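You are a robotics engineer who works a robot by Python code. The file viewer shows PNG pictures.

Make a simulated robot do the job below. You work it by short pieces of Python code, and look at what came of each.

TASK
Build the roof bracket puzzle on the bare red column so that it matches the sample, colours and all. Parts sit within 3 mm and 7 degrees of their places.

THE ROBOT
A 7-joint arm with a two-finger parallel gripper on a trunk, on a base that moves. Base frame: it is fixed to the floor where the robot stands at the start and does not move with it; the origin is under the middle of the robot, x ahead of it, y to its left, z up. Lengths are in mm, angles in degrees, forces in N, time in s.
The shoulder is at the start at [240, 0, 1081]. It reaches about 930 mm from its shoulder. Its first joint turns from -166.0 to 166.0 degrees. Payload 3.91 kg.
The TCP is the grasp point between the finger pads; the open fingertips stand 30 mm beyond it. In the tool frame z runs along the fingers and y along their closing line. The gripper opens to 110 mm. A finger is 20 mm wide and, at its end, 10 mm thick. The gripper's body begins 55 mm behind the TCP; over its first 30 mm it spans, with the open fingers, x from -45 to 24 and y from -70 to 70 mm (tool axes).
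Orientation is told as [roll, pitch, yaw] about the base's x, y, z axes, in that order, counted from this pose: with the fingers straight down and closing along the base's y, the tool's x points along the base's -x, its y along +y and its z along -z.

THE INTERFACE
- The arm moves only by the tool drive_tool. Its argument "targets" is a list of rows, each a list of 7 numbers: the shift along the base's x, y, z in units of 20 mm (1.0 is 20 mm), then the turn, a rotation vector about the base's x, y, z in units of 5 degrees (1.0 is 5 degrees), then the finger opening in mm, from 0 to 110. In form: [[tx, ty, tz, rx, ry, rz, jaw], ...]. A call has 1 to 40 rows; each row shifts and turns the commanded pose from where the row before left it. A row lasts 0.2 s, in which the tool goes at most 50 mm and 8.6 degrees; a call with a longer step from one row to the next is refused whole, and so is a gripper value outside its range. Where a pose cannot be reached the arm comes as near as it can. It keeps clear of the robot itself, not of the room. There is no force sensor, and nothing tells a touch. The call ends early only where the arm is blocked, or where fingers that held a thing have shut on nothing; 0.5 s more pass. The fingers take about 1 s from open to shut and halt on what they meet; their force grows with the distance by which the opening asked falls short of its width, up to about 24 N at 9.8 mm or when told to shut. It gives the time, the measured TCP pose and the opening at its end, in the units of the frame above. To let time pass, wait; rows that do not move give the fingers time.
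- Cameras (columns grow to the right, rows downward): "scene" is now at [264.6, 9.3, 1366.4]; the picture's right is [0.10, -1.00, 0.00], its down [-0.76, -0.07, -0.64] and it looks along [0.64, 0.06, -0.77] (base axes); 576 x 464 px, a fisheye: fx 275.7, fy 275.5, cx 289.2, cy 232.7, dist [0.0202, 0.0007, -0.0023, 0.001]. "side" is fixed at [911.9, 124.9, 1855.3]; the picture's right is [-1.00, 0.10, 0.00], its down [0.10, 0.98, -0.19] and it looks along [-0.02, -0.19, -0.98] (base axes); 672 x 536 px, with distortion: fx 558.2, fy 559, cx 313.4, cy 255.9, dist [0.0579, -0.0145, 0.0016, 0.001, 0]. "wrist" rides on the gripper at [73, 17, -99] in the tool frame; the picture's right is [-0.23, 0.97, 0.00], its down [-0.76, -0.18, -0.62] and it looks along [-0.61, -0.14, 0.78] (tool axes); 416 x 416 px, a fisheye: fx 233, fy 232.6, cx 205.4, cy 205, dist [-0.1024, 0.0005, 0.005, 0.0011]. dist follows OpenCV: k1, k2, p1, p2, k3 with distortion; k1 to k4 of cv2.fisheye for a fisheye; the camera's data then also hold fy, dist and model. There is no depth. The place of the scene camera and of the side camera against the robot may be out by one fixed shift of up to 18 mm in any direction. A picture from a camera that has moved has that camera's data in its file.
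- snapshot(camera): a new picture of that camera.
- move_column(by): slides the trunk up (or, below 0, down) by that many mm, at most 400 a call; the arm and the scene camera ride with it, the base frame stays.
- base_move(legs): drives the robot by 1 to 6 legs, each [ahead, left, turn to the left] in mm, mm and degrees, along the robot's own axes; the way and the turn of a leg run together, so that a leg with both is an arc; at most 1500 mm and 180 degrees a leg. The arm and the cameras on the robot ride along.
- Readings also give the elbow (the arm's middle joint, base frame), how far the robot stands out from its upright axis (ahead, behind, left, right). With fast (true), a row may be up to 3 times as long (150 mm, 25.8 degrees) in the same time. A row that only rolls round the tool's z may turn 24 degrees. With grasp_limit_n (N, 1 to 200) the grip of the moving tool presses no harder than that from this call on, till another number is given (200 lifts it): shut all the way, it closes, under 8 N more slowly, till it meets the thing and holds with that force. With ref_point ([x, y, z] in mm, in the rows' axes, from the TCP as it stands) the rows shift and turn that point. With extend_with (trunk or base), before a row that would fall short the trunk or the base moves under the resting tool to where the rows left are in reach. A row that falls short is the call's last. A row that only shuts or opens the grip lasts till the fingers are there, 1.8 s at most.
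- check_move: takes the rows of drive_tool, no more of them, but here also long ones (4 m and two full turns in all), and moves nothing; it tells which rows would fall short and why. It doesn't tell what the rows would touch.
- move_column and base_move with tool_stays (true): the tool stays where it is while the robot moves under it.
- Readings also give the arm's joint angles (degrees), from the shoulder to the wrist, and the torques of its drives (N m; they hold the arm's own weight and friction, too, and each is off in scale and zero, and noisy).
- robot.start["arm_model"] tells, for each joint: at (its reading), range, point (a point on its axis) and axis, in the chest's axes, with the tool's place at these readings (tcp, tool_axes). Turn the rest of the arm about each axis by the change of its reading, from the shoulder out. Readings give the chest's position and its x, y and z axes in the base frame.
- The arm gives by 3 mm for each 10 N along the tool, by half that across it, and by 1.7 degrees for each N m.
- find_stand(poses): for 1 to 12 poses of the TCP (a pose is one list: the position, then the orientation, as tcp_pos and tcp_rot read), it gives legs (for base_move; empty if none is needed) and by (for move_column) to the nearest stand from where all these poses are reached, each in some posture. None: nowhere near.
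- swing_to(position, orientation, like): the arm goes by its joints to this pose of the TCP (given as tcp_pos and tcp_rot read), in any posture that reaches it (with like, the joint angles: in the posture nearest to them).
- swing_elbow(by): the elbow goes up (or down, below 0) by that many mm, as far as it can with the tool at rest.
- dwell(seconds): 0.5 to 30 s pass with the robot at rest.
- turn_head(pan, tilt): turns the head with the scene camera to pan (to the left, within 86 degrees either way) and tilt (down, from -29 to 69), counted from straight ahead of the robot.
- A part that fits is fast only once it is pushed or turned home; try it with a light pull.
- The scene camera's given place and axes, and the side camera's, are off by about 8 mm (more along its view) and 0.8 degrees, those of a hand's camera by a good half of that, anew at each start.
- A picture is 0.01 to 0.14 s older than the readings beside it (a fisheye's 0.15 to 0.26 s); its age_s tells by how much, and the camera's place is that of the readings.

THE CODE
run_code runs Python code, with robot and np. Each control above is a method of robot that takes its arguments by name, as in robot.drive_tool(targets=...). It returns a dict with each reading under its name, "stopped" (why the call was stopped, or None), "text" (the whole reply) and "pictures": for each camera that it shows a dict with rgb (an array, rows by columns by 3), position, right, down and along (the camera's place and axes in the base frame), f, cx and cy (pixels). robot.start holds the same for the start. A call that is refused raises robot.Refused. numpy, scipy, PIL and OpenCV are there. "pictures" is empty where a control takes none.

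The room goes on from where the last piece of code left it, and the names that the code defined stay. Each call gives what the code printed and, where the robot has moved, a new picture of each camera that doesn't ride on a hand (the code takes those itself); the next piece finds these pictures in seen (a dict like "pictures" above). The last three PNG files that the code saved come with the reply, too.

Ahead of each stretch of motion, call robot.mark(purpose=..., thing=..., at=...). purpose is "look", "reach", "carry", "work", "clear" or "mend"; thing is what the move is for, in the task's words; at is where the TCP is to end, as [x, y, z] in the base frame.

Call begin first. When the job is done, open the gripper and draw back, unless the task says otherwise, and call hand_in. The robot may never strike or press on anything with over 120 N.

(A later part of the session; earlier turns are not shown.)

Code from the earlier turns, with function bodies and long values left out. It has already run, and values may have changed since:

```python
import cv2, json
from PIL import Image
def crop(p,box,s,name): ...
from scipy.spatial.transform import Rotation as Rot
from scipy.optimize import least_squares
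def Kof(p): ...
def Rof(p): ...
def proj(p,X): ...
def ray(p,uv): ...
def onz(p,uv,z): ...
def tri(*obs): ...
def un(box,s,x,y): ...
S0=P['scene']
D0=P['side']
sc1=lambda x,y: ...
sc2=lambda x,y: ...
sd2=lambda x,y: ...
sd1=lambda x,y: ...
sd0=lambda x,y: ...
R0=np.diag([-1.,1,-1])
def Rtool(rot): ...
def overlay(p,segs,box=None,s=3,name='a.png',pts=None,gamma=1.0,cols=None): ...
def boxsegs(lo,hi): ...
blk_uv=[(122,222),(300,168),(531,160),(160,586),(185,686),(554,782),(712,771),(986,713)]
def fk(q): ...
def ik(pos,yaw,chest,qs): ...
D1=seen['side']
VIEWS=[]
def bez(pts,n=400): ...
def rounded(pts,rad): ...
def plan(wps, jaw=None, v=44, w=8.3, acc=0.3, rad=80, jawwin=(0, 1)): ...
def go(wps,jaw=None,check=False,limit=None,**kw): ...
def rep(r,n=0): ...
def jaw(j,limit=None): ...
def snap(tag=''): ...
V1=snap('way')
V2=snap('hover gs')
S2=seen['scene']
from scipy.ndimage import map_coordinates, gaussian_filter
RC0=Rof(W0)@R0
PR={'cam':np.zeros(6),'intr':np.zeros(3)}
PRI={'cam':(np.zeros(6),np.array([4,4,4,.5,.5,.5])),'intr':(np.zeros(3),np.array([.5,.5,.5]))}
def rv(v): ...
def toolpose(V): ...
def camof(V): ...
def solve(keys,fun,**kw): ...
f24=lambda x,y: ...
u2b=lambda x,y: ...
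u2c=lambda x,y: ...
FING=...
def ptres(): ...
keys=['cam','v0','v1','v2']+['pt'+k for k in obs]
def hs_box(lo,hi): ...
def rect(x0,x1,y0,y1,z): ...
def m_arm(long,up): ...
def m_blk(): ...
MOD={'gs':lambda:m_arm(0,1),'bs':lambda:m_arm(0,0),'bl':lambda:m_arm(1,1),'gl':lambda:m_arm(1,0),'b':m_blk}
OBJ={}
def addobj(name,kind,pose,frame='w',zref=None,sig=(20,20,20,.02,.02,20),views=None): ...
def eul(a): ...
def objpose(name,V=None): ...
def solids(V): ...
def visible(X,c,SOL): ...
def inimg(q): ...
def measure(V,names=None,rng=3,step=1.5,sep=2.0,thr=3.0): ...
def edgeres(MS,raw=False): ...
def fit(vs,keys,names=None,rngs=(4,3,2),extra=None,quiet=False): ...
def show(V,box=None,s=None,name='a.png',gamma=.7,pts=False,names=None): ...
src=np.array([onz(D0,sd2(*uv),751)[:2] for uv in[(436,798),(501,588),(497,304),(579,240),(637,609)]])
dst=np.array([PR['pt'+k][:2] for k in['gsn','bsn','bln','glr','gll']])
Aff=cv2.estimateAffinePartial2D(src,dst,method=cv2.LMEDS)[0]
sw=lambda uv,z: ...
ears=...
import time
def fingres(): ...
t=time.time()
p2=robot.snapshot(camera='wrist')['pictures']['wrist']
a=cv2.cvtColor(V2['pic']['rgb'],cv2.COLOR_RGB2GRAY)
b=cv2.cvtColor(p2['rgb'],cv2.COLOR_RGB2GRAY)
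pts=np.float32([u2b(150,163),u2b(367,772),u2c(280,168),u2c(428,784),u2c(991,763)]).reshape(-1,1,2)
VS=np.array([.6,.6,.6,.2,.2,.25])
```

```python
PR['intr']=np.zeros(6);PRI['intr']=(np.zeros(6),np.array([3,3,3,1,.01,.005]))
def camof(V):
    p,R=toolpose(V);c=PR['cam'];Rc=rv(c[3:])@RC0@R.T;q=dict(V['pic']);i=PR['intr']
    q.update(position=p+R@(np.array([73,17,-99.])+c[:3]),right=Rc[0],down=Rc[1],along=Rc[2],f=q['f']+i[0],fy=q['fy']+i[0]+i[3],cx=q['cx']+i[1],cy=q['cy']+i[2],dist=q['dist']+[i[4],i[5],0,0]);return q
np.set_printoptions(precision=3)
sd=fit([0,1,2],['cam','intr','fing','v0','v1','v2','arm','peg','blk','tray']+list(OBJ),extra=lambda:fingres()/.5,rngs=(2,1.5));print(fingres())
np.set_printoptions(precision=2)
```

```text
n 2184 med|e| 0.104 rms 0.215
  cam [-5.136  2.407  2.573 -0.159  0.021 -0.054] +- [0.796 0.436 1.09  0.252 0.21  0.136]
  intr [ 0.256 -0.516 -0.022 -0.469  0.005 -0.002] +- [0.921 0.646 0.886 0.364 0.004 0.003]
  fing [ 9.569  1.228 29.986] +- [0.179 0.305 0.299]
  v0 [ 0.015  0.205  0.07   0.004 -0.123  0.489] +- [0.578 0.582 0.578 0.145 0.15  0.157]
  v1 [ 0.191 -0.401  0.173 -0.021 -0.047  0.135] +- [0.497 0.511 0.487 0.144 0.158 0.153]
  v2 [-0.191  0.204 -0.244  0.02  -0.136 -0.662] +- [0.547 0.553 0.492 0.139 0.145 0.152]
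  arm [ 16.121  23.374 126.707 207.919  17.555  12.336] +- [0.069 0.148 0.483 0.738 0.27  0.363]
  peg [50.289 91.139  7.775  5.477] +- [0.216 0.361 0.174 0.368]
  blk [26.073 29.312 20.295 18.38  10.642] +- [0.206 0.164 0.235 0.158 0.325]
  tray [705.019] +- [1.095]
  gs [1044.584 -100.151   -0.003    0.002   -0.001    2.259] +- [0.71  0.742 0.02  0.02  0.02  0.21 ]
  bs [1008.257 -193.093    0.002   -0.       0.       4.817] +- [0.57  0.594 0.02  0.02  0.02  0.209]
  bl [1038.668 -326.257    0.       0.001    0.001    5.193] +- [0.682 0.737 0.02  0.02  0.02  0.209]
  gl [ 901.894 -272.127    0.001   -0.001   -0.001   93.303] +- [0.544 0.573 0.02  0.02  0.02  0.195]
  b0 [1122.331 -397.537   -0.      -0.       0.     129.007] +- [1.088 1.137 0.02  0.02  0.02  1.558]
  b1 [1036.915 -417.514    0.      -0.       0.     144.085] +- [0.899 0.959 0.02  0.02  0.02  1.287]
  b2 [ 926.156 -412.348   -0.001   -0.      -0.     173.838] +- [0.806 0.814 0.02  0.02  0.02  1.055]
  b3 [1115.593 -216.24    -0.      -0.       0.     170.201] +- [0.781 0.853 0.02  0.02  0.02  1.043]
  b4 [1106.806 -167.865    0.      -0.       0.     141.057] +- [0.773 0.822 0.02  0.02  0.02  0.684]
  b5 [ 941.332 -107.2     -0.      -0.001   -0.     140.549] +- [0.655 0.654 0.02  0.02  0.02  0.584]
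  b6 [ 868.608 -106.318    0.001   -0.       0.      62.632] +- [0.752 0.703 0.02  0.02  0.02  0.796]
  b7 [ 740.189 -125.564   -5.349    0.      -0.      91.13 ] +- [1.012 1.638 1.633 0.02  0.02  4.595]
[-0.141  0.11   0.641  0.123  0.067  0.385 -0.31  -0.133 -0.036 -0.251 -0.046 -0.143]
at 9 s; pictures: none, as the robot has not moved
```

```python
PR['intr'][:]=0
VS=np.array([.7,.7,.6,.2,.2,.5])
for i in range(3):PRI['v%d'%i]=(np.zeros(6),VS)
_snap=snap
def snap(tag='',objs=None):
    V=_snap(tag);toolpose(V);PRI['v%d'%V['i']]=(np.zeros(6),VS)
    for n in (LIVE if objs is None else objs): OBJ[n]['views'].add(V['i'])
    return V
LIVE=list(OBJ)
sd=fit([0,1,2],['cam','fing','v0','v1','v2','arm','peg','blk','tray']+list(OBJ),extra=lambda:fingres()/.5,rngs=(1.5,),quiet=True)
def yawof(R): return np.degrees(np.arctan2(R[1,0],R[0,0]))
def wrap(a,m=360): return (a+m/2)%m-m/2
def hand(V):
    p,R=toolpose(V);return p,R@R0
def tocmd(V,p,yaw):
    hp,H=hand(V);return np.r_[V['cmd']['p']+np.array(p)-hp,V['cmd']['yaw']+wrap(yaw-yawof(H))]
p,R=objpose('gs');g=tocmd(V2,p+R@[-43,0,35],yawof(R)+180);print(g)
robot.mark(purpose="reach",thing="short green arm",at=g[:3].round(1).tolist())
go([g+[0,0,45,0],g],v=25,rad=40)
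V=snap('at gs')
fit([V['i']],['v%d'%V['i']]);hp,H=hand(V);print('rel',H.T@(p-hp),wrap(yawof(R)-yawof(H),180));show(V,name='a.png',box=(0,0,416,280),s=3)
```

```text
n 2167 med|e| 0.099 rms 0.233
[1001.18 -101.65  740.76  182.87]
t=10.8 rows=7 cmd [1001.18 -101.65  740.76] 182.9 read [1001.4, -101.1, 742.0] [0.1, 0.1, -177.4] fk [1001.05 -101.47  740.58] grip 43.8 
   q [-52.5, 93.5, 114.3, 86.5, 84.4, 66.0, -34.7] tq [0.43, 17.9, -8.67, -1.09, 0.04, -0.19, -0.03] chest [357.3, -221.3, 1081.5] elbow [704.4, 45.5, 1091.0] None
view 3 at gs
n 211 med|e| 0.463 rms 0.813
  v3 [ 0.61 -0.82 -0.37 -0.24  0.2  -0.68] +- [0.21 0.1  0.16 0.13 0.15 0.12]
rel [-43.07  -1.13 -35.48] 0.17183368857922687
at 11 s; pictures: scene, side, a.png
```

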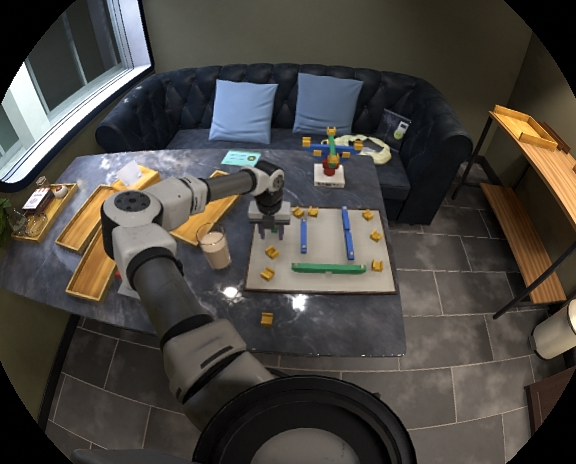

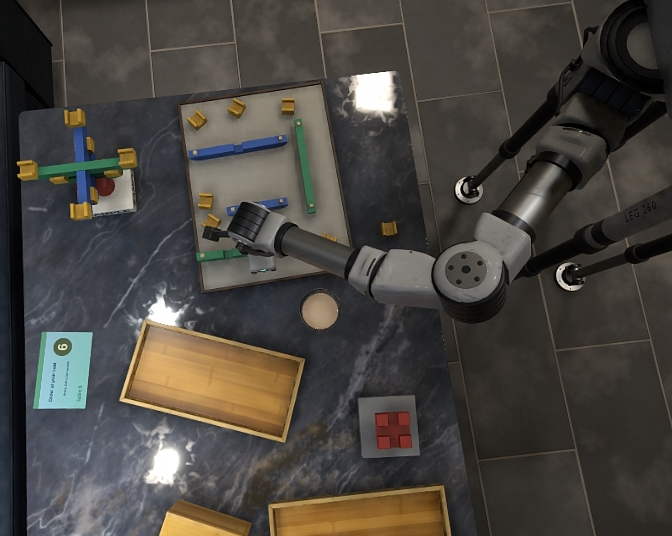

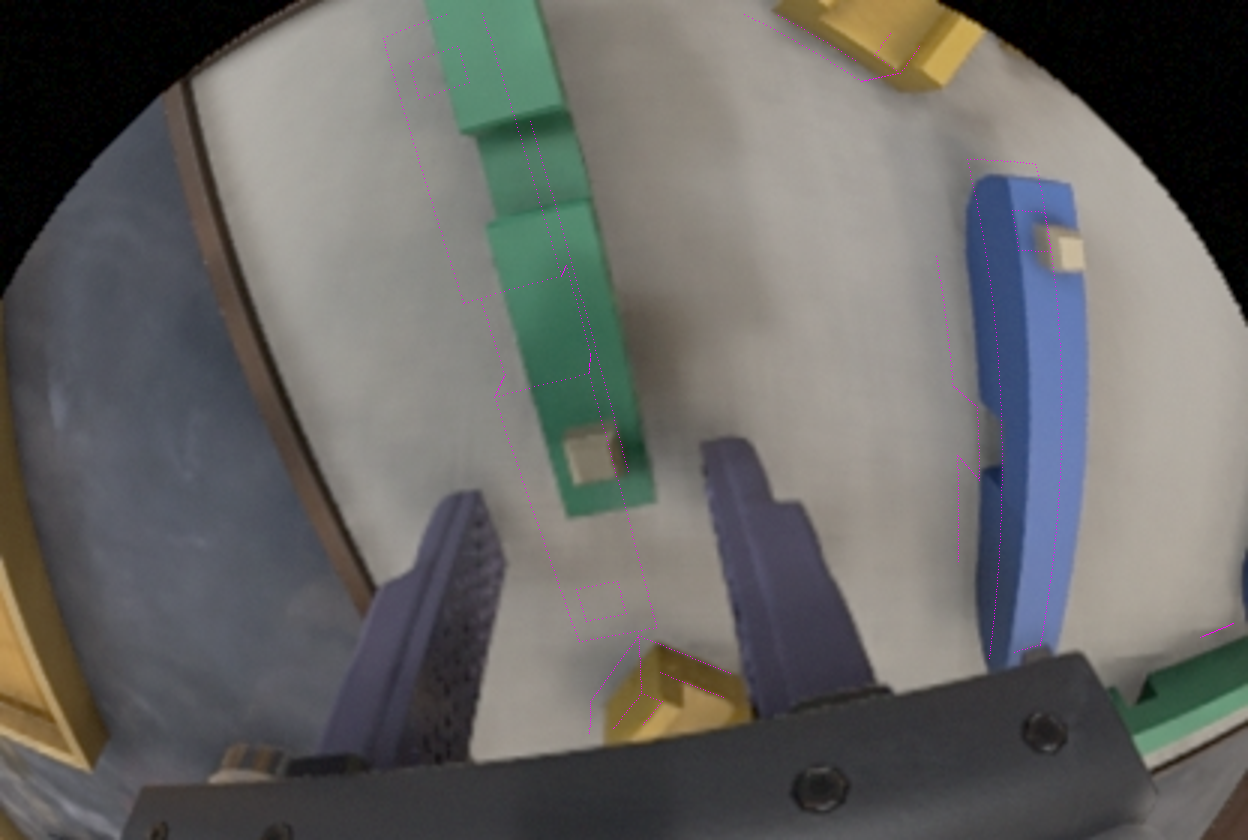

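```python
V3=V;D3=seen['side']
bx=(170,70,420,340)
im=np.hstack([overlay(D1,[],bx,3,None),overlay(D3,[],bx,3,None)]);Image.fromarray(im).save('a.png')
crop(np.clip(np.abs(D3['rgb'].astype(int)-D1['rgb'])*3,0,255).astype(np.uint8),bx,4,'b.png')
p2=robot.snapshot(camera='wrist')['pictures']['wrist'];crop(p2,(0,0,416,280),3,'c.png')
```

```text
at 11 s; pictures: a.png, b.png, c.png
```

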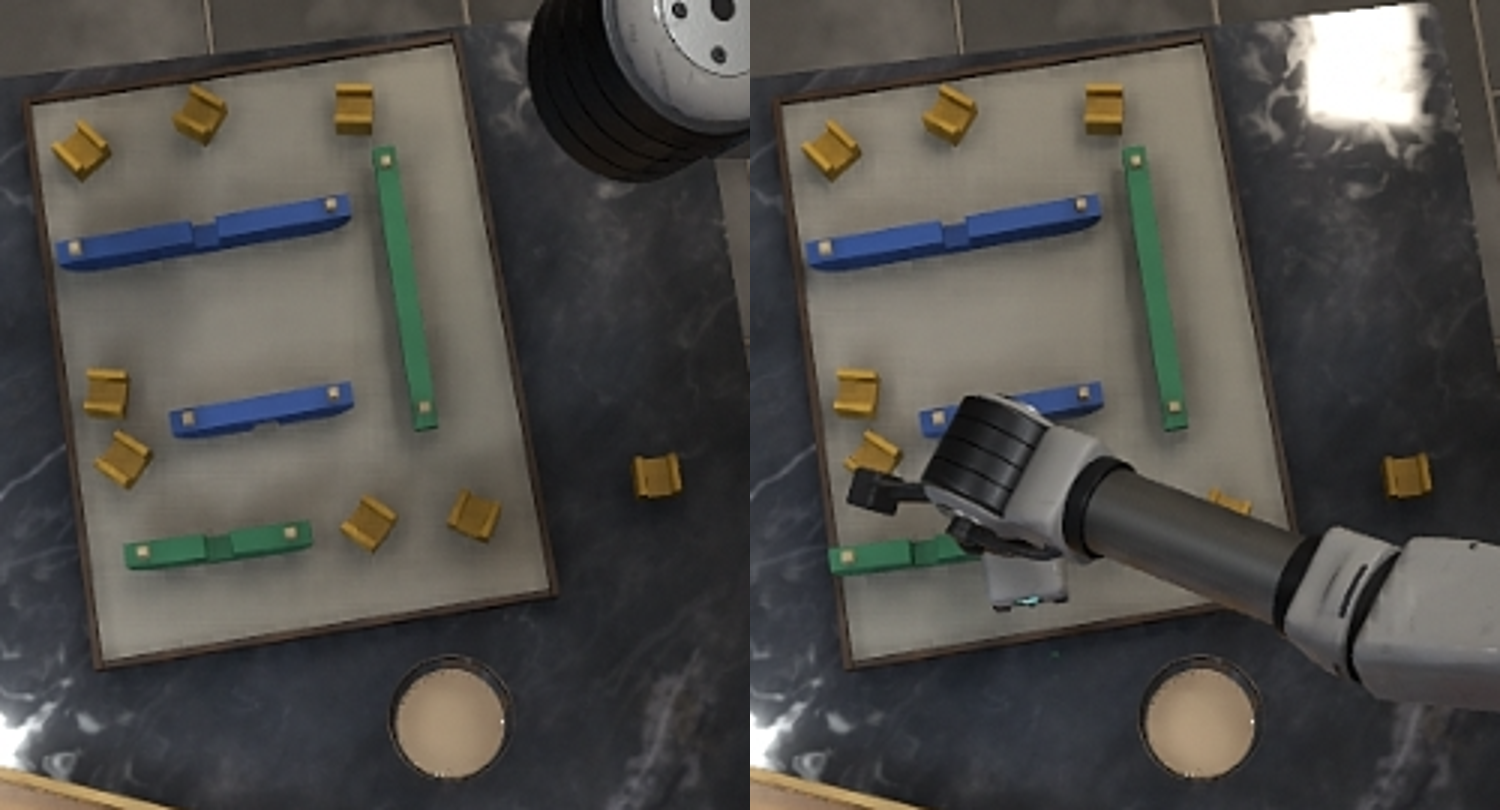

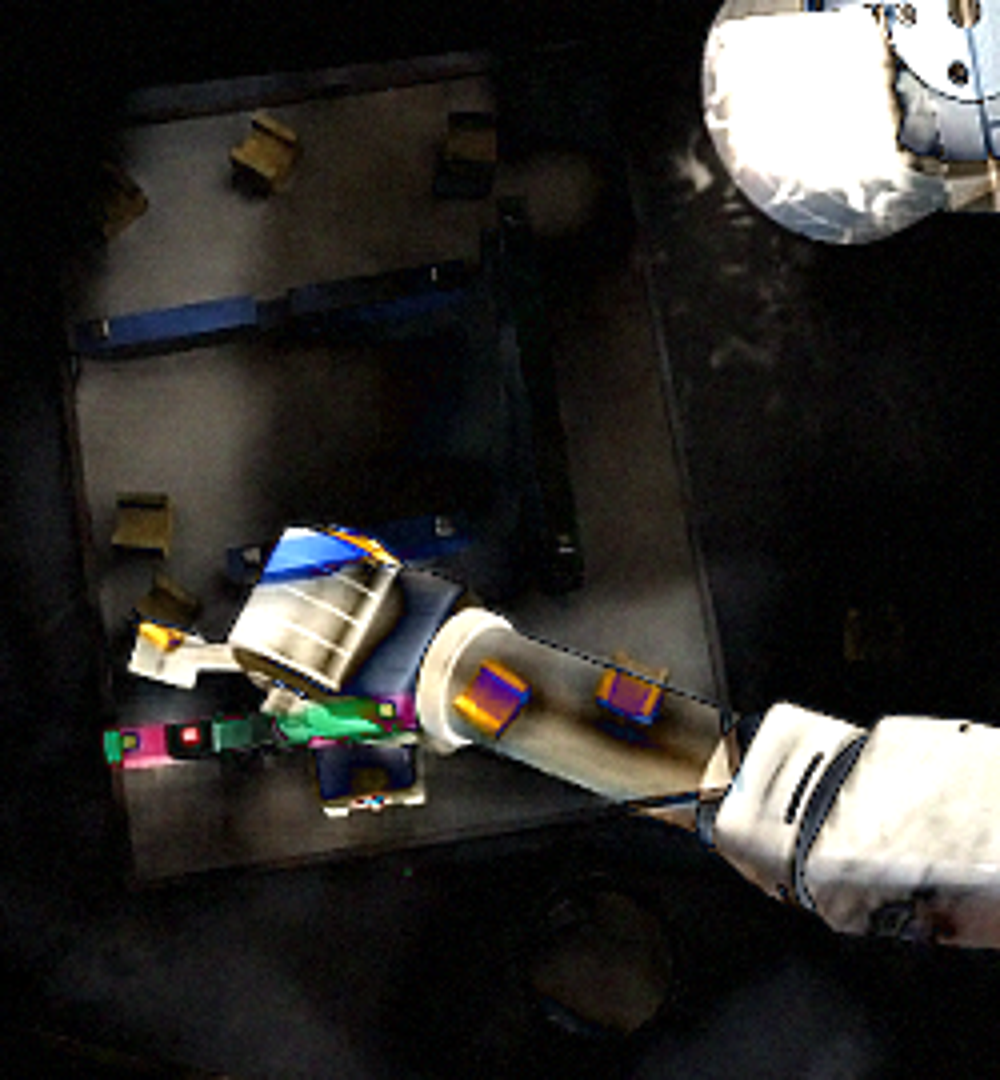

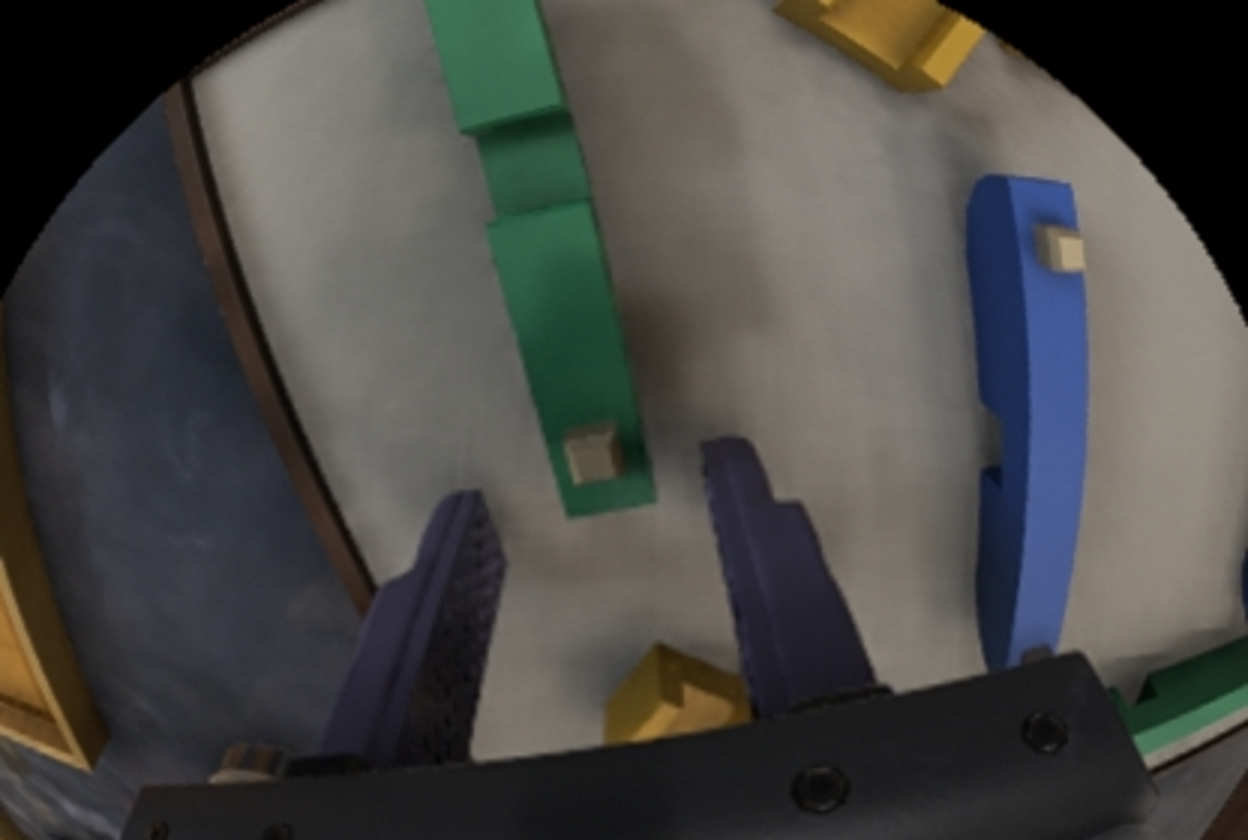

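```python
f3=lambda x,y:un((0,0),3,x,y)
OBJ['gs']['views'].discard(3);LIVE.remove('gs')
def opt(n,X,V=None):
    p,R=objpose(n,V);return p+R@np.array(X,float)
W_,H_,Ls,Ll,nw,nd=PR['arm']
cor=[(opt('bs',(Ls/2,W_/2,H_)),f3(1008,176)),(opt('bs',(Ls/2,-W_/2,H_)),f3(1072,183)),(opt('bs',(-nw/2,W_/2,0)),f3(981,469)),(opt('bs',(nw/2,W_/2,0)),f3(980,403)),(opt('bs',(PR['peg'][0],0,H_+5.6)),f3(1069,252)),(opt('b5',(-13.1,-14.7,0)),f3(660,644))]
print(proj(camof(V3),[c[0] for c in cor])-[c[1] for c in cor])
PRI['v3']=(np.zeros(6),np.array([10,10,10,1,1,1.]))
print(solve(['v3'],lambda:(proj(camof(V3),[c[0] for c in cor])-[c[1] for c in cor]).ravel()/.5),PR['v3'])
fit([3],['v3']);show(V3,name='a.png',box=(0,0,416,280),s=3)
```

```text
[[-13.78  -5.83]
 [-12.23  -6.48]
 [ -7.99  -4.73]
 [ -9.08  -5.75]
 [-12.57  -7.15]
 [ -7.21  -2.96]]
{'v3': array([0.66, 0.53, 0.56, 0.48, 0.58, 0.4 ])} [ 1.96  4.42 -3.52  0.12  0.32  0.12]
n 427 med|e| 0.144 rms 0.31
  v3 [ 0.88  4.36 -2.8   0.03 -0.17  0.74] +- [0.23 0.14 0.17 0.14 0.2  0.11]
at 11 s; pictures: a.png
```

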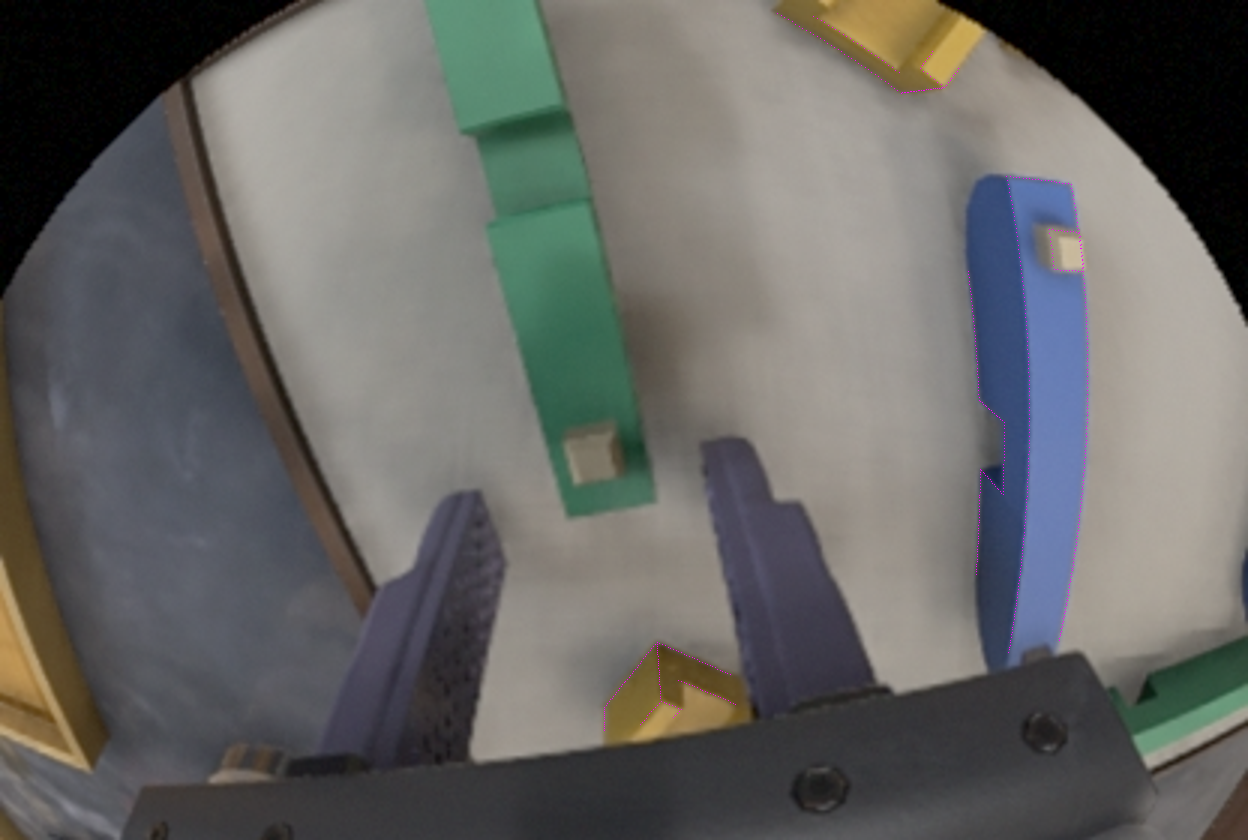

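```python
def jac(q):
    q=np.array(q,float);p,R,_=fk(q);J=np.zeros((6,7))
    for i in range(7):
        d=q.copy();d[i]+=.01;p2,R2,_=fk(d);J[:,i]=np.r_[p2-p,Rot.from_matrix(R2@R.T).as_rotvec(degrees=True)]/.01
    return J
QS=np.array([.25,.08,.1,.15,.2,.2,.5])
def vcov(V):
    J=jac(V['r']['joint angles']);return J@np.diag(QS**2)@J.T+np.diag(np.array([.35,.35,.35,.04,.04,.04])**2)
def setprior(V): PRI['v%d'%V['i']]=(np.zeros(6),np.linalg.inv(np.linalg.cholesky(vcov(V))))
def solve(keys,fun,**kw):
    sz=[len(PR[k]) for k in keys];off=np.r_[0,np.cumsum(sz)]
    def f(x):
        for k,a,b in zip(keys,off,off[1:]): PR[k]=x[a:b].copy()
        return np.concatenate([fun()]+[((PR[k]-PRI[k][0])/PRI[k][1] if PRI[k][1].ndim==1 else PRI[k][1]@(PR[k]-PRI[k][0])) for k in keys if k in PRI])
    x0=np.concatenate([PR[k] for k in keys])
    r=least_squares(lambda d:f(x0+d-1),np.ones(len(x0)),diff_step=1e-5,**kw);f(x0+r.x-1)
    sd=np.sqrt(np.diag(np.linalg.pinv(r.jac.T@r.jac)));return {k:sd[a:b] for k,a,b in zip(keys,off,off[1:])}
def snap(tag='',objs=None):
    V=_snap(tag);toolpose(V);setprior(V)
    for n in (LIVE if objs is None else objs): OBJ[n]['views'].add(V['i'])
    return V
for V in VIEWS: setprior(V)
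_camw=camof;_solids=solids;_inimg=inimg;_measure=measure;MODE={'fixed':False}
def camof(V):
    if 'fixed' not in V: return _camw(V)
    c=PR[V['fixed']];q=dict(V['pic']);Rc=Rof(q)@rv(c[3:]).T;q.update(position=q['position']+c[:3],right=Rc[0],down=Rc[1],along=Rc[2]);return q
def solids(V):
    MODE['fixed']='fixed' in V
    if 'fixed' not in V: return _solids(V)
    out=[]
    for n,o in OBJ.items():
        if V['i'] in o['views']:
            p,R=objpose(n,V)
            for A,b in MOD[o['kind']]()[1]: out.append((A@R.T,b-.15+A@R.T@p))
    return out
def inimg(q): return np.ones(len(q),bool) if MODE['fixed'] else _inimg(q)
def addfixed(p,key,objs):
    V={'pic':p,'fixed':key,'i':len(VIEWS),'tag':key};VIEWS.append(V)
    for n in objs: OBJ[n]['views'].add(V['i'])
    return V
for k in('scam','dcam'): PR[k]=np.zeros(6);PRI[k]=(np.zeros(6),np.array([20,20,20,1,1,1.]))
VS0=addfixed(S0,'scam',['bs','bl','gl']+['b%d'%i for i in range(8)]);VS2=addfixed(S2,'scam',['bs','bl','gl']+['b%d'%i for i in range(8)]);VD=addfixed(D1,'dcam',list(OBJ))
hp=PR['arm'][1]+5.5;ps,pl=PR['peg'][:2]
X=[opt('gl',(-pl,0,hp)),opt('gl',(pl,0,hp)),opt('bl',(-pl,0,hp)),opt('bl',(pl,0,hp)),opt('bs',(-ps,0,hp)),opt('gs',(-ps,0,hp)),opt('gs',(ps,0,hp))]
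us=[sc2(607,516),sc2(304,496),sc2(547,458),sc2(470,260),sc2(320,418),sc2(153,360),sc2(143,258)];ud=[sd2(579,240),sd2(637,609),sd2(497,304),sd2(113,371),sd2(501,588),sd2(436,798),sd2(214,827)]
solve(['scam'],lambda:(proj(camof(VS0),X)-us).ravel()/.5);solve(['dcam'],lambda:(proj(camof(VD),X)-ud).ravel()/.5)
t=time.time()
sd=fit(range(7),['cam','scam','dcam','fing','v0','v1','v2','v3','arm','peg','blk','tray']+list(OBJ),extra=lambda:fingres()/.5,rngs=(2,1.5));print(fingres(),time.time()-t)
def qoff(V):
    J=jac(V['r']['joint angles']);return np.diag(QS**2)@J.T@np.linalg.solve(vcov(V),PR['v%d'%V['i']])
for V in VIEWS[:4]:print(qoff(V))
```

```text
n 3830 med|e| 0.107 rms 0.239
  cam [-5.49  2.68  3.12 -0.14  0.01 -0.03] +- [0.56 0.4  0.97 0.13 0.15 0.14]
  scam [10.45  3.7  -3.95  0.06  0.52  0.41] +- [1.74 2.53 2.82 0.17 0.17 0.08]
  dcam [ 11.2    5.45 -14.12   0.22   0.03   0.04] +- [4.45 3.41 2.88 0.17 0.21 0.12]
  fing [ 9.52  1.14 29.98] +- [0.18 0.3  0.3 ]
  v0 [ 1.36  1.09 -0.04  0.    0.    0.39] +- [1.15 0.9  0.73 0.12 0.13 0.21]
  v1 [-0.49 -1.2   0.53  0.05  0.1  -0.17] +- [0.7  1.12 0.53 0.14 0.12 0.19]
  v2 [-0.44 -2.43  0.61  0.1   0.03 -1.08] +- [0.67 1.14 0.53 0.12 0.13 0.19]
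  v3 [ 0.36  1.39 -1.27  0.02 -0.07  0.48] +- [0.68 1.16 0.54 0.14 0.14 0.2 ]
  arm [ 16.03  23.32 126.16 206.88  17.46  11.64] +- [0.05 0.1  0.31 0.5  0.24 0.23]
  peg [50.04 90.53  8.06  4.99] +- [0.15 0.27 0.13 0.21]
  blk [25.92 29.14 20.36 18.42 11.  ] +- [0.15 0.12 0.17 0.13 0.17]
  tray [707.03] +- [1.1]
  gs [1044.17 -103.11   -0.      0.     -0.      1.83] +- [0.77 1.19 0.02 0.02 0.02 0.13]
  bs [1007.36 -195.14    0.      0.     -0.      4.38] +- [0.74 1.12 0.02 0.02 0.02 0.13]
  bl [1037.06 -327.79    0.      0.      0.      4.7 ] +- [0.8  1.13 0.02 0.02 0.02 0.12]
  gl [ 901.22 -273.05   -0.     -0.      0.     92.98] +- [0.75 1.08 0.02 0.02 0.02 0.11]
  b0 [1120.3  -399.83    0.     -0.      0.    128.91] +- [0.92 1.23 0.02 0.02 0.02 1.31]
  b1 [1034.87 -418.86    0.     -0.      0.    144.25] +- [0.88 1.17 0.02 0.02 0.02 1.14]
  b2 [ 924.6  -412.81   -0.      0.      0.    173.49] +- [0.85 1.11 0.02 0.02 0.02 1.04]
  b3 [1114.05 -219.02   -0.      0.      0.    170.08] +- [0.81 1.2  0.02 0.02 0.02 0.92]
  b4 [1105.4  -170.71   -0.      0.      0.    140.95] +- [0.79 1.2  0.02 0.02 0.02 0.41]
  b5 [ 941.46 -109.34   -0.     -0.      0.    139.93] +- [0.77 1.13 0.02 0.02 0.02 0.41]
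  b6 [ 869.21 -107.91    0.     -0.      0.     62.09] +- [0.81 1.13 0.02 0.02 0.02 0.75]
  b7 [ 740.43 -124.57   -7.18    0.     -0.     91.97] +- [0.9  1.2  0.79 0.02 0.02 1.99]
[-0.13  0.16  0.61  0.12  0.11  0.35 -0.33 -0.14 -0.07 -0.28 -0.16 -0.17] 18.00187921524048
[-0.22 -0.01  0.01 -0.01  0.    0.01 -0.15]
[ 0.16  0.02 -0.04 -0.01 -0.1   0.12  0.03]
[ 0.19  0.05 -0.05  0.17  0.07  0.1   0.69]
[-0.06 -0.07  0.09 -0.12  0.07 -0.13 -0.33]
at 11 s; pictures: none, as the robot has not moved
```

```python
C=camof(V3);zt=PR['tray'][0]+PR['arm'][1]
q=onz(C,[f3(463,132),f3(564,104),f3(489,227),f3(591,200),f3(567,517),f3(656,502)],zt);c=q[:4].mean(0);d=c-q[4:].mean(0)
addobj('gs2','gs',[c[0],c[1],0,0,0,np.degrees(np.arctan2(d[1],d[0]))],zref='tray',sig=(20,20,.3,.5,.5,20),views=[3]);LIVE.append('gs2')
fit([3],['gs2'],['gs2']);show(V3,name='a.png',box=(0,0,416,280),s=3)
def rel(V,n):
    p,R=objpose(n,V);hp,H=hand(V);x=H.T@(p-hp);e=Rot.from_matrix(H.T@R).as_euler('xyz',degrees=True);print('rel',n,x,e);return np.r_[x,e]
rel(V3,'gs2')
```

```text
n 251 med|e| 0.115 rms 0.31
  gs2 [1074.19 -102.53    0.21    0.26    0.11    1.94] +- [0.1  0.1  0.21 0.27 0.27 0.07]
rel gs2 [-72.4    6.45 -32.44] [  0.37   0.2  178.81]
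at 11 s; pictures: a.png
```

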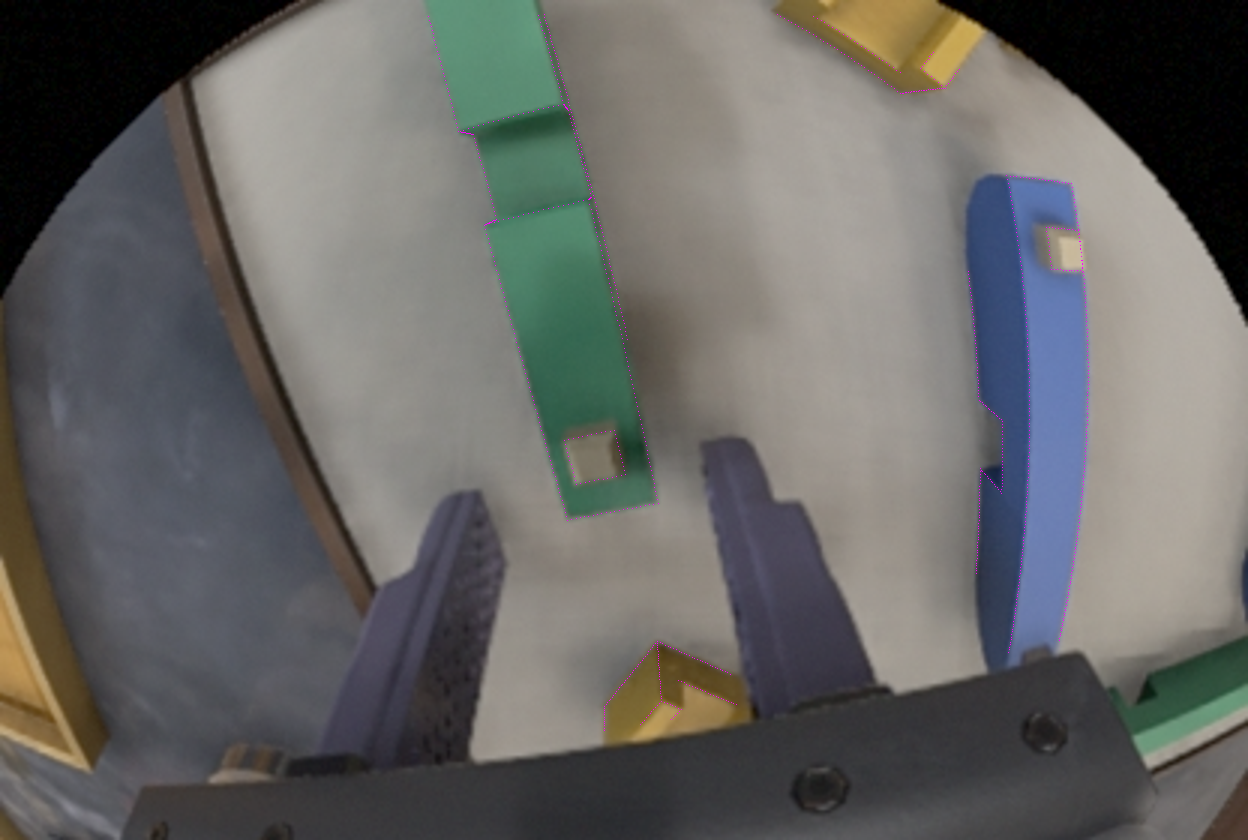

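```python
def locate(V,names=None,rngs=(7,5,3,2),also=[],quiet=False):
    fit([V['i']],['v%d'%V['i']]+also,names,rngs=rngs,quiet=quiet);print('  qoff',qoff(V))
p,R=objpose('gs2');g=tocmd(V3,p+R@[-43,0,34.5],yawof(R)+180);print(g)
robot.mark(purpose="reach",thing="short green arm",at=g[:3].round(1).tolist())
go([g],v=20)
V=snap('at gs');locate(V);e=rel(V,'gs2');show(V,name='a.png',box=(0,0,416,280),s=3)
if abs(e[1])<1.5 and abs(e[0]+43)<2:
    jaw(0);V=snap('closed gs',[n for n in LIVE if n!='gs2']);crop(V['pic'],(0,0,416,280),3,'b.png')
```

```text
[1030.97 -105.81  743.02  181.68]
t=12.1 rows=5 cmd [1030.97 -105.81  743.02] 181.7 read [1031.5, -105.6, 743.7] [0.2, -0.2, -178.2] fk [1031.47 -105.81  742.42] grip 43.8 
   q [-48.2, 92.1, 113.3, 78.9, 82.8, 67.7, -30.6] tq [-0.04, 19.08, -8.52, -0.93, 0.09, -0.12, 0.04] chest [357.4, -221.3, 1081.5] elbow [721.4, 25.7, 1081.7] None
view 7 at gs
n 896 med|e| 0.195 rms 0.429
  v7 [-3.12  1.4  -0.76  0.13  0.05  0.59] +- [0.05 0.04 0.09 0.06 0.06 0.02]
  qoff [-0.34  0.    0.07  0.42  0.21  0.01 -0.72]
rel gs2 [-46.09  -0.04 -34.25] [  0.3   -0.12 179.54]
at 12 s; pictures: scene, side, a.png
```

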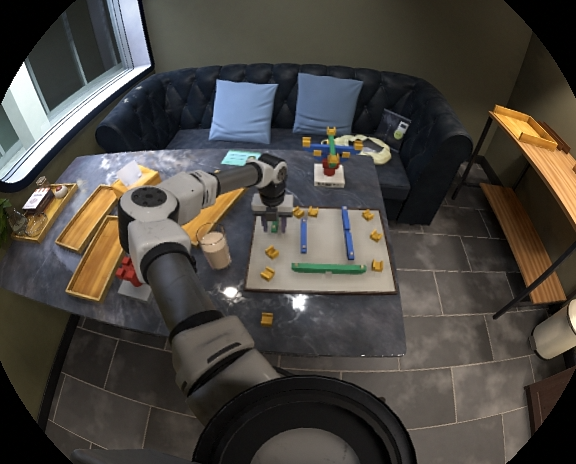

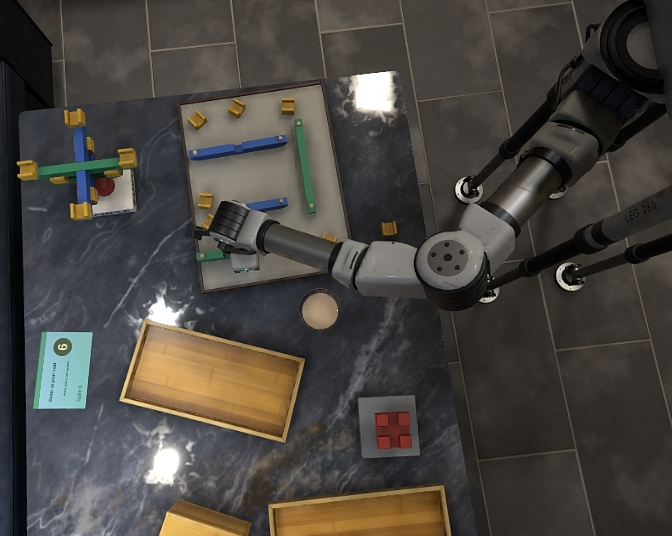

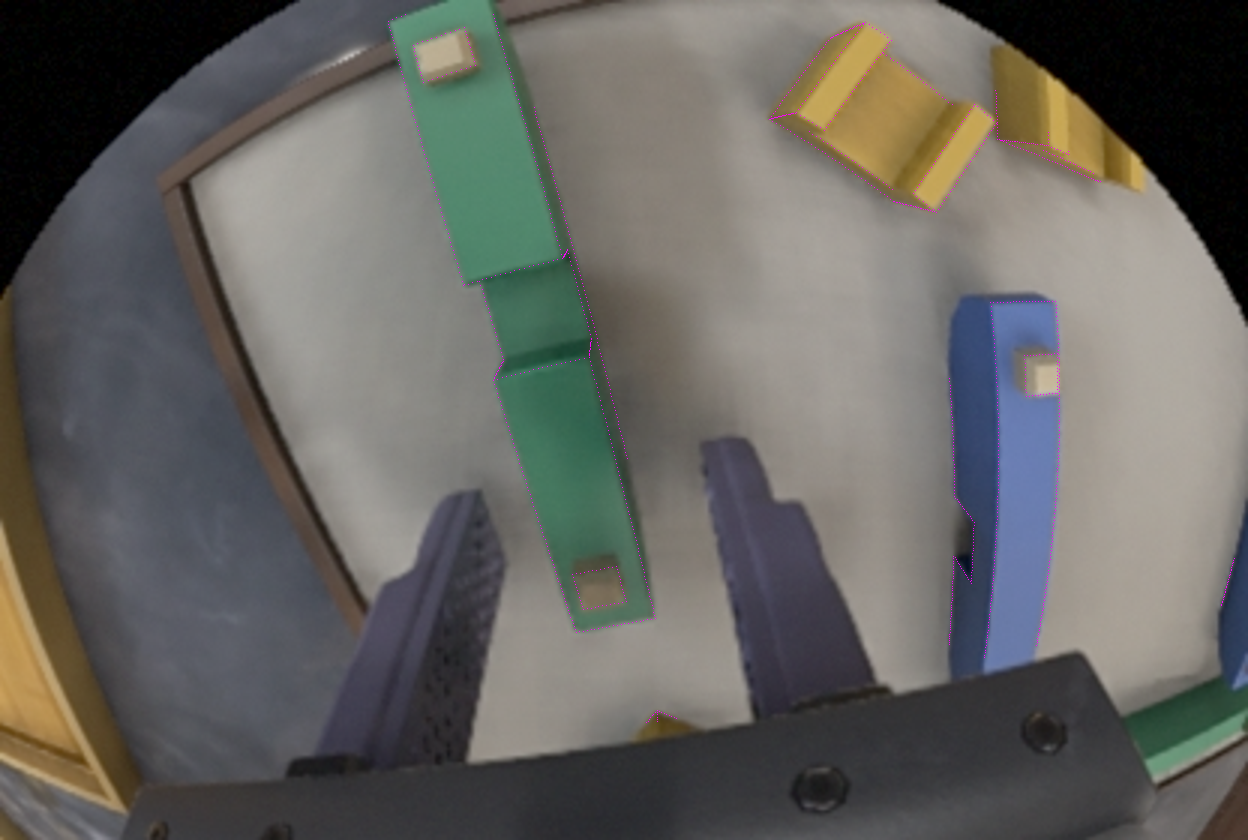

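```python
print([ (V['i'],V['pic']['age_s']) for V in VIEWS])
jaw(0)
VS=np.array([.4,.4,.4,.07,.07,.07])
def setprior(V): PRI['v%d'%V['i']]=(np.zeros(6),VS)
for i in (0,1,2,7): PRI['v%d'%i]=(np.zeros(6),np.array([4,4,2,.3,.3,2]))
PRI['v3']=(np.zeros(6),np.array([.5,.5,1,.1,.1,.1]))
LIVE.remove('gs2')
V=snap('closed gs');V8=V
addobj('h_gs','gs',[-43,0,-34.3,0,0,180],frame='t',sig=(3,.5,2,1,2,.5),views=[V['i']]);LIVE.append('h_gs')
PRI['v8']=(np.zeros(6),VS*5)
fit([8],['v8','h_gs'],rngs=(7,5,3,2));show(V,name='a.png',box=(0,0,416,280),s=3)
```

```text
[(0, 0.242), (1, 0.221), (2, 0.219), (3, 0.218), (4, 0.226), (5, 0.231), (6, 0.035), (7, 0.251)]
t=13.1 rows=1 cmd [1030.97 -105.81  743.02] 181.7 read [1031.4, -105.7, 744.0] [0.2, -0.2, -178.2] fk [1031.08 -106.46  742.33] grip 15.0 
   q [-48.2, 92.1, 113.3, 79.0, 82.8, 67.7, -30.7] tq [0.0, 18.99, -8.49, -1.65, -0.02, -0.15, 0.04] chest [357.3, -221.3, 1081.5] elbow [721.4, 25.7, 1081.7] None
view 8 closed gs
n 841 med|e| 0.145 rms 0.375
  v8 [ 0.88  1.59 -1.44 -0.09  0.36  0.28] +- [0.15 0.09 0.25 0.1  0.14 0.08]
  h_gs [-42.66  -0.14 -34.95   0.18   0.43 180.2 ] +- [0.06 0.07 0.13 0.17 0.17 0.05]
at 13 s; pictures: scene, side, a.png
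```

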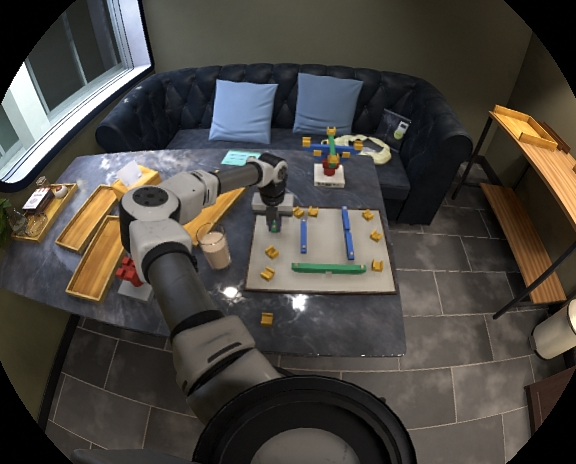

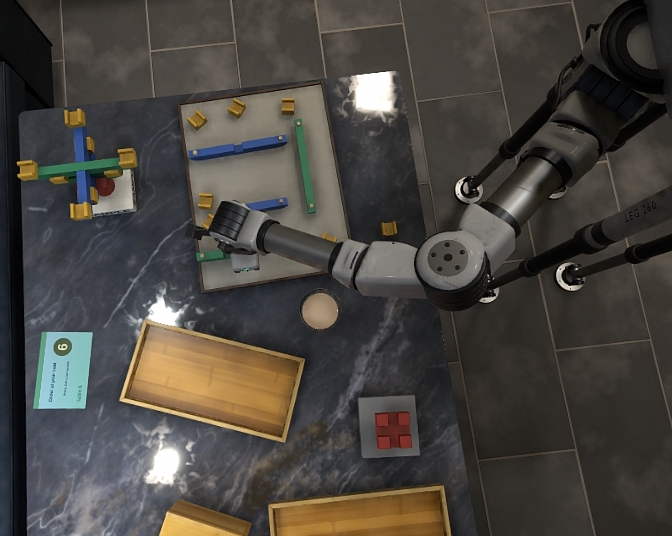

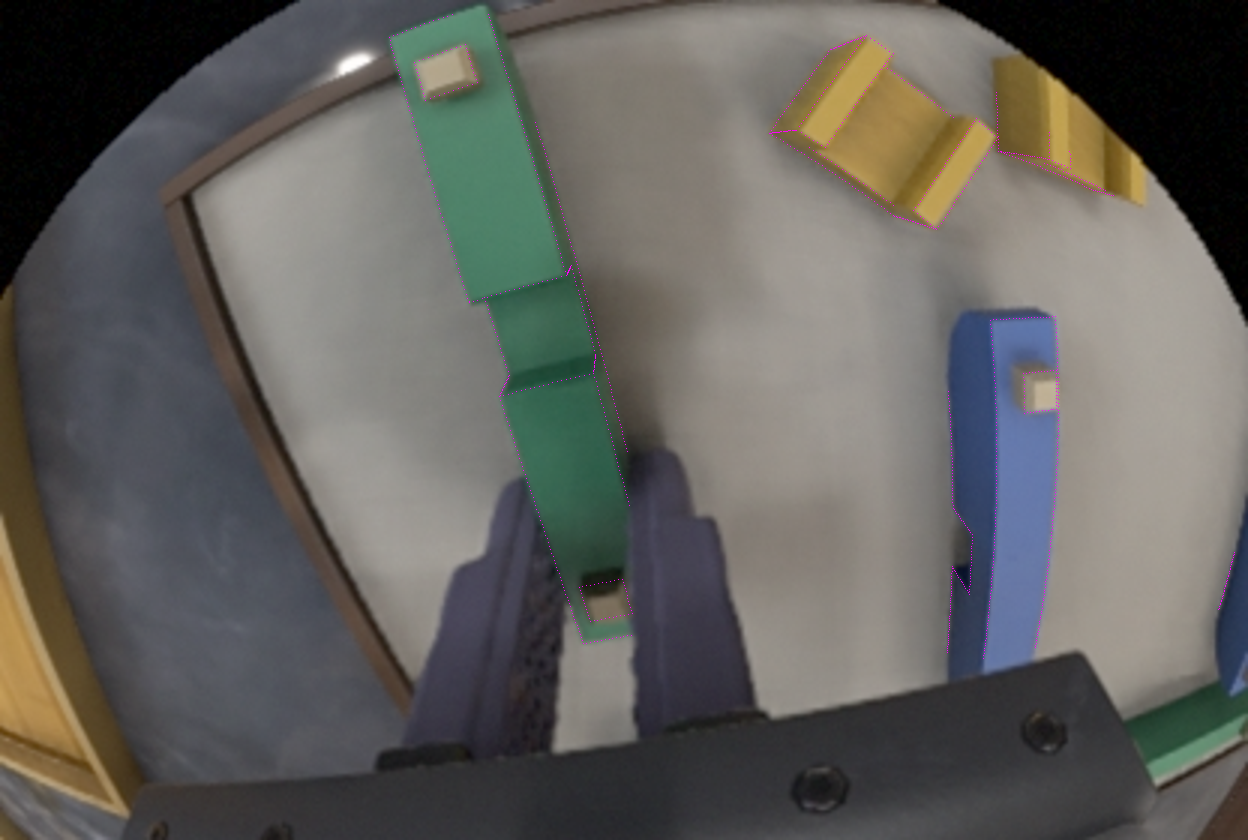

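```python
PRI['v8']=(np.zeros(6),VS)
sd=fit(range(9),['cam','scam','dcam','fing','v0','v1','v2','v3','v7','v8','arm','peg','blk','tray']+list(OBJ),extra=lambda:fingres()/.5,rngs=(1.5,))
CS,CD=camof(VS0),camof(VD)
E=np.array([tri((CS,a),(CD,b))[0] for a,b in [(sc1(424,340),sd1(513,311)),(sc1(311,330),sd1(527,496)),(sc1(464,258),sd1(338,321)),(sc1(350,246),sd1(353,503))]]);print(E,E.mean(0))
Pl=np.array([tri((CS,a),(CD,b))[0] for a,b in [(sc1(538,585),sd1(597,119)),(sc1(226,547),sd1(641,601)),(sc1(614,340),sd1(145,143))]]);print(Pl)
GL=tri((camof(VS2),un((180,210),10,308,238)),(CD,un((290,280),12,368,350)))[0];print('glass',GL)
PR['capd']=np.array([62,17.5,14,12,110,58.]);PRI['capd']=(PR['capd'].copy(),np.array([3,2,4,5,3,6.]))
def m_cap():
    S,sw_,eh,cb,pw,pz=PR['capd'];s=S/2;w=sw_/2;E=[];So=[hs_box((-s,-s,-cb),(s,s,0)),hs_box((-21,-21,-pz),(21,21,-cb+1))]
    for a in(-1,1):
        for b in(-1,1):
            E+=rect(a*w,a*s,b*w,b*s,eh);So.append(hs_box((min(a*w,a*s),min(b*w,b*s),-1),(max(a*w,a*s),max(b*w,b*s),eh)))
            E+=[((a*s,b*s,-cb),(a*s,b*s,eh))]
        E+=[((a*s,-w,0),(a*s,w,0)),((-w,a*s,0),(w,a*s,0))]
    E+=rect(-s,s,-s,s,-cb)+rect(-pw/2,pw/2,-pw/2,pw/2,-pz)
    return np.array(E,float),So
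MOD['cap']=m_cap
d=Pl[2]-Pl[0];addobj('cap','cap',[*E.mean(0)-[0,0,14],0,0,np.degrees(np.arctan2(d[1],d[0]))],views=[4,5,6],sig=(20,20,20,.05,.05,20))
fit([4,5,6],['cap','capd'],['cap'],rngs=(2,1.5))
show(VD,name='a.png',names=['cap'],box=(345,385,435,470))
```

```text
n 5810 med|e| 0.117 rms 0.267
  cam [-4.93  2.31  2.84 -0.06 -0.2   0.06] +- [0.53 0.31 0.89 0.1  0.1  0.1 ]
  scam [ 9.87  2.7  -3.22  0.06  0.47  0.37] +- [1.82 2.43 2.88 0.17 0.17 0.08]
  dcam [ 11.74   4.35 -13.21   0.2    0.06  -0.03] +- [4.43 3.2  3.02 0.17 0.21 0.11]
  fing [ 9.62  1.22 29.97] +- [0.18 0.29 0.3 ]
  v0 [ 0.24  1.14  0.53 -0.15 -0.01  0.04] +- [2.21 1.75 1.41 0.17 0.21 0.2 ]
  v1 [-0.97 -2.2   1.67 -0.03  0.02 -0.45] +- [0.82 0.76 0.57 0.13 0.12 0.09]
  v2 [-1.24 -3.91  1.81  0.21 -0.14 -1.39] +- [0.39 0.34 0.44 0.09 0.12 0.08]
  v3 [-0.1  -0.06 -0.29 -0.02 -0.01  0.05] +- [0.32 0.32 0.4  0.08 0.08 0.07]
  v7 [-3.7  -0.18  0.1   0.09 -0.07  0.17] +- [0.32 0.32 0.41 0.1  0.11 0.07]
  v8 [ 0.13  0.11 -0.11 -0.    0.02  0.  ] +- [0.31 0.31 0.36 0.06 0.06 0.06]
  arm [ 16.    23.39 125.96 206.8   17.53  11.66] +- [0.04 0.09 0.3  0.53 0.11 0.15]
  peg [49.96 90.38  8.37  5.05] +- [0.12 0.28 0.06 0.1 ]
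  blk [26.18 28.76 20.58 18.52 10.96] +- [0.1  0.1  0.14 0.08 0.15]
  tray [708.53] +- [0.98]
  gs [1043.81 -104.65   -0.      0.     -0.      1.74] +- [0.58 0.37 0.02 0.02 0.02 0.12]
  bs [1006.89 -196.62    0.01    0.     -0.      4.25] +- [0.61 0.4  0.02 0.02 0.02 0.11]
  bl [1036.42 -329.23    0.     -0.      0.      4.62] +- [0.73 0.56 0.02 0.02 0.02 0.12]
  gl [ 900.72 -274.33    0.     -0.      0.     92.91] +- [0.73 0.56 0.02 0.02 0.02 0.11]
  b0 [1119.53 -401.46    0.     -0.      0.    128.88] +- [0.83 0.72 0.02 0.02 0.02 1.33]
  b1 [1034.23 -420.27    0.     -0.      0.    144.11] +- [0.84 0.71 0.02 0.02 0.02 1.14]
  b2 [ 923.84 -414.05   -0.      0.      0.    173.48] +- [0.86 0.72 0.02 0.02 0.02 1.05]
  b3 [1113.58 -220.51   -0.     -0.      0.    170.97] +- [0.63 0.47 0.02 0.02 0.02 0.52]
  b4 [1105.04 -172.5    -0.     -0.01    0.    140.93] +- [0.59 0.41 0.02 0.02 0.02 0.2 ]
  b5 [ 941.08 -110.57   -0.     -0.      0.    139.82] +- [0.63 0.39 0.02 0.02 0.02 0.41]
  b6 [ 869.06 -109.23    0.      0.      0.     62.21] +- [0.71 0.48 0.02 0.02 0.02 0.75]
  b7 [ 740.16 -125.73   -7.37   -0.     -0.     91.9 ] +- [0.9  0.75 0.8  0.02 0.02 1.98]
  gs2 [1073.8  -104.33   -0.45    0.05    0.62    1.75] +- [0.57 0.38 0.19 0.16 0.18 0.12]
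  h_gs [-42.93  -0.22 -34.61   0.14   0.47 180.39] +- [0.48 0.2  0.9  0.19 0.2  0.12]
[[771.47 242.52 799.75]
 [773.56 281.57 798.33]
 [810.54 240.47 796.87]
 [812.06 279.47 797.65]] [791.91 261.01 798.15]
[[734.62 208.23 725.61]
 [739.3  318.39 724.53]
 [843.63 204.15 725.27]]
glass [901.1   36.42 833.67]
n 346 med|e| 0.144 rms 0.294
  cap [791.75 261.58 785.66   0.    -0.    -2.63] +- [0.11 0.12 1.61 0.05 0.05 0.15]
  capd [ 59.7   18.71  11.79  13.17 109.94  60.57] +- [0.41 0.31 1.62 2.05 0.19 1.66]
at 13 s; pictures: a.png
```

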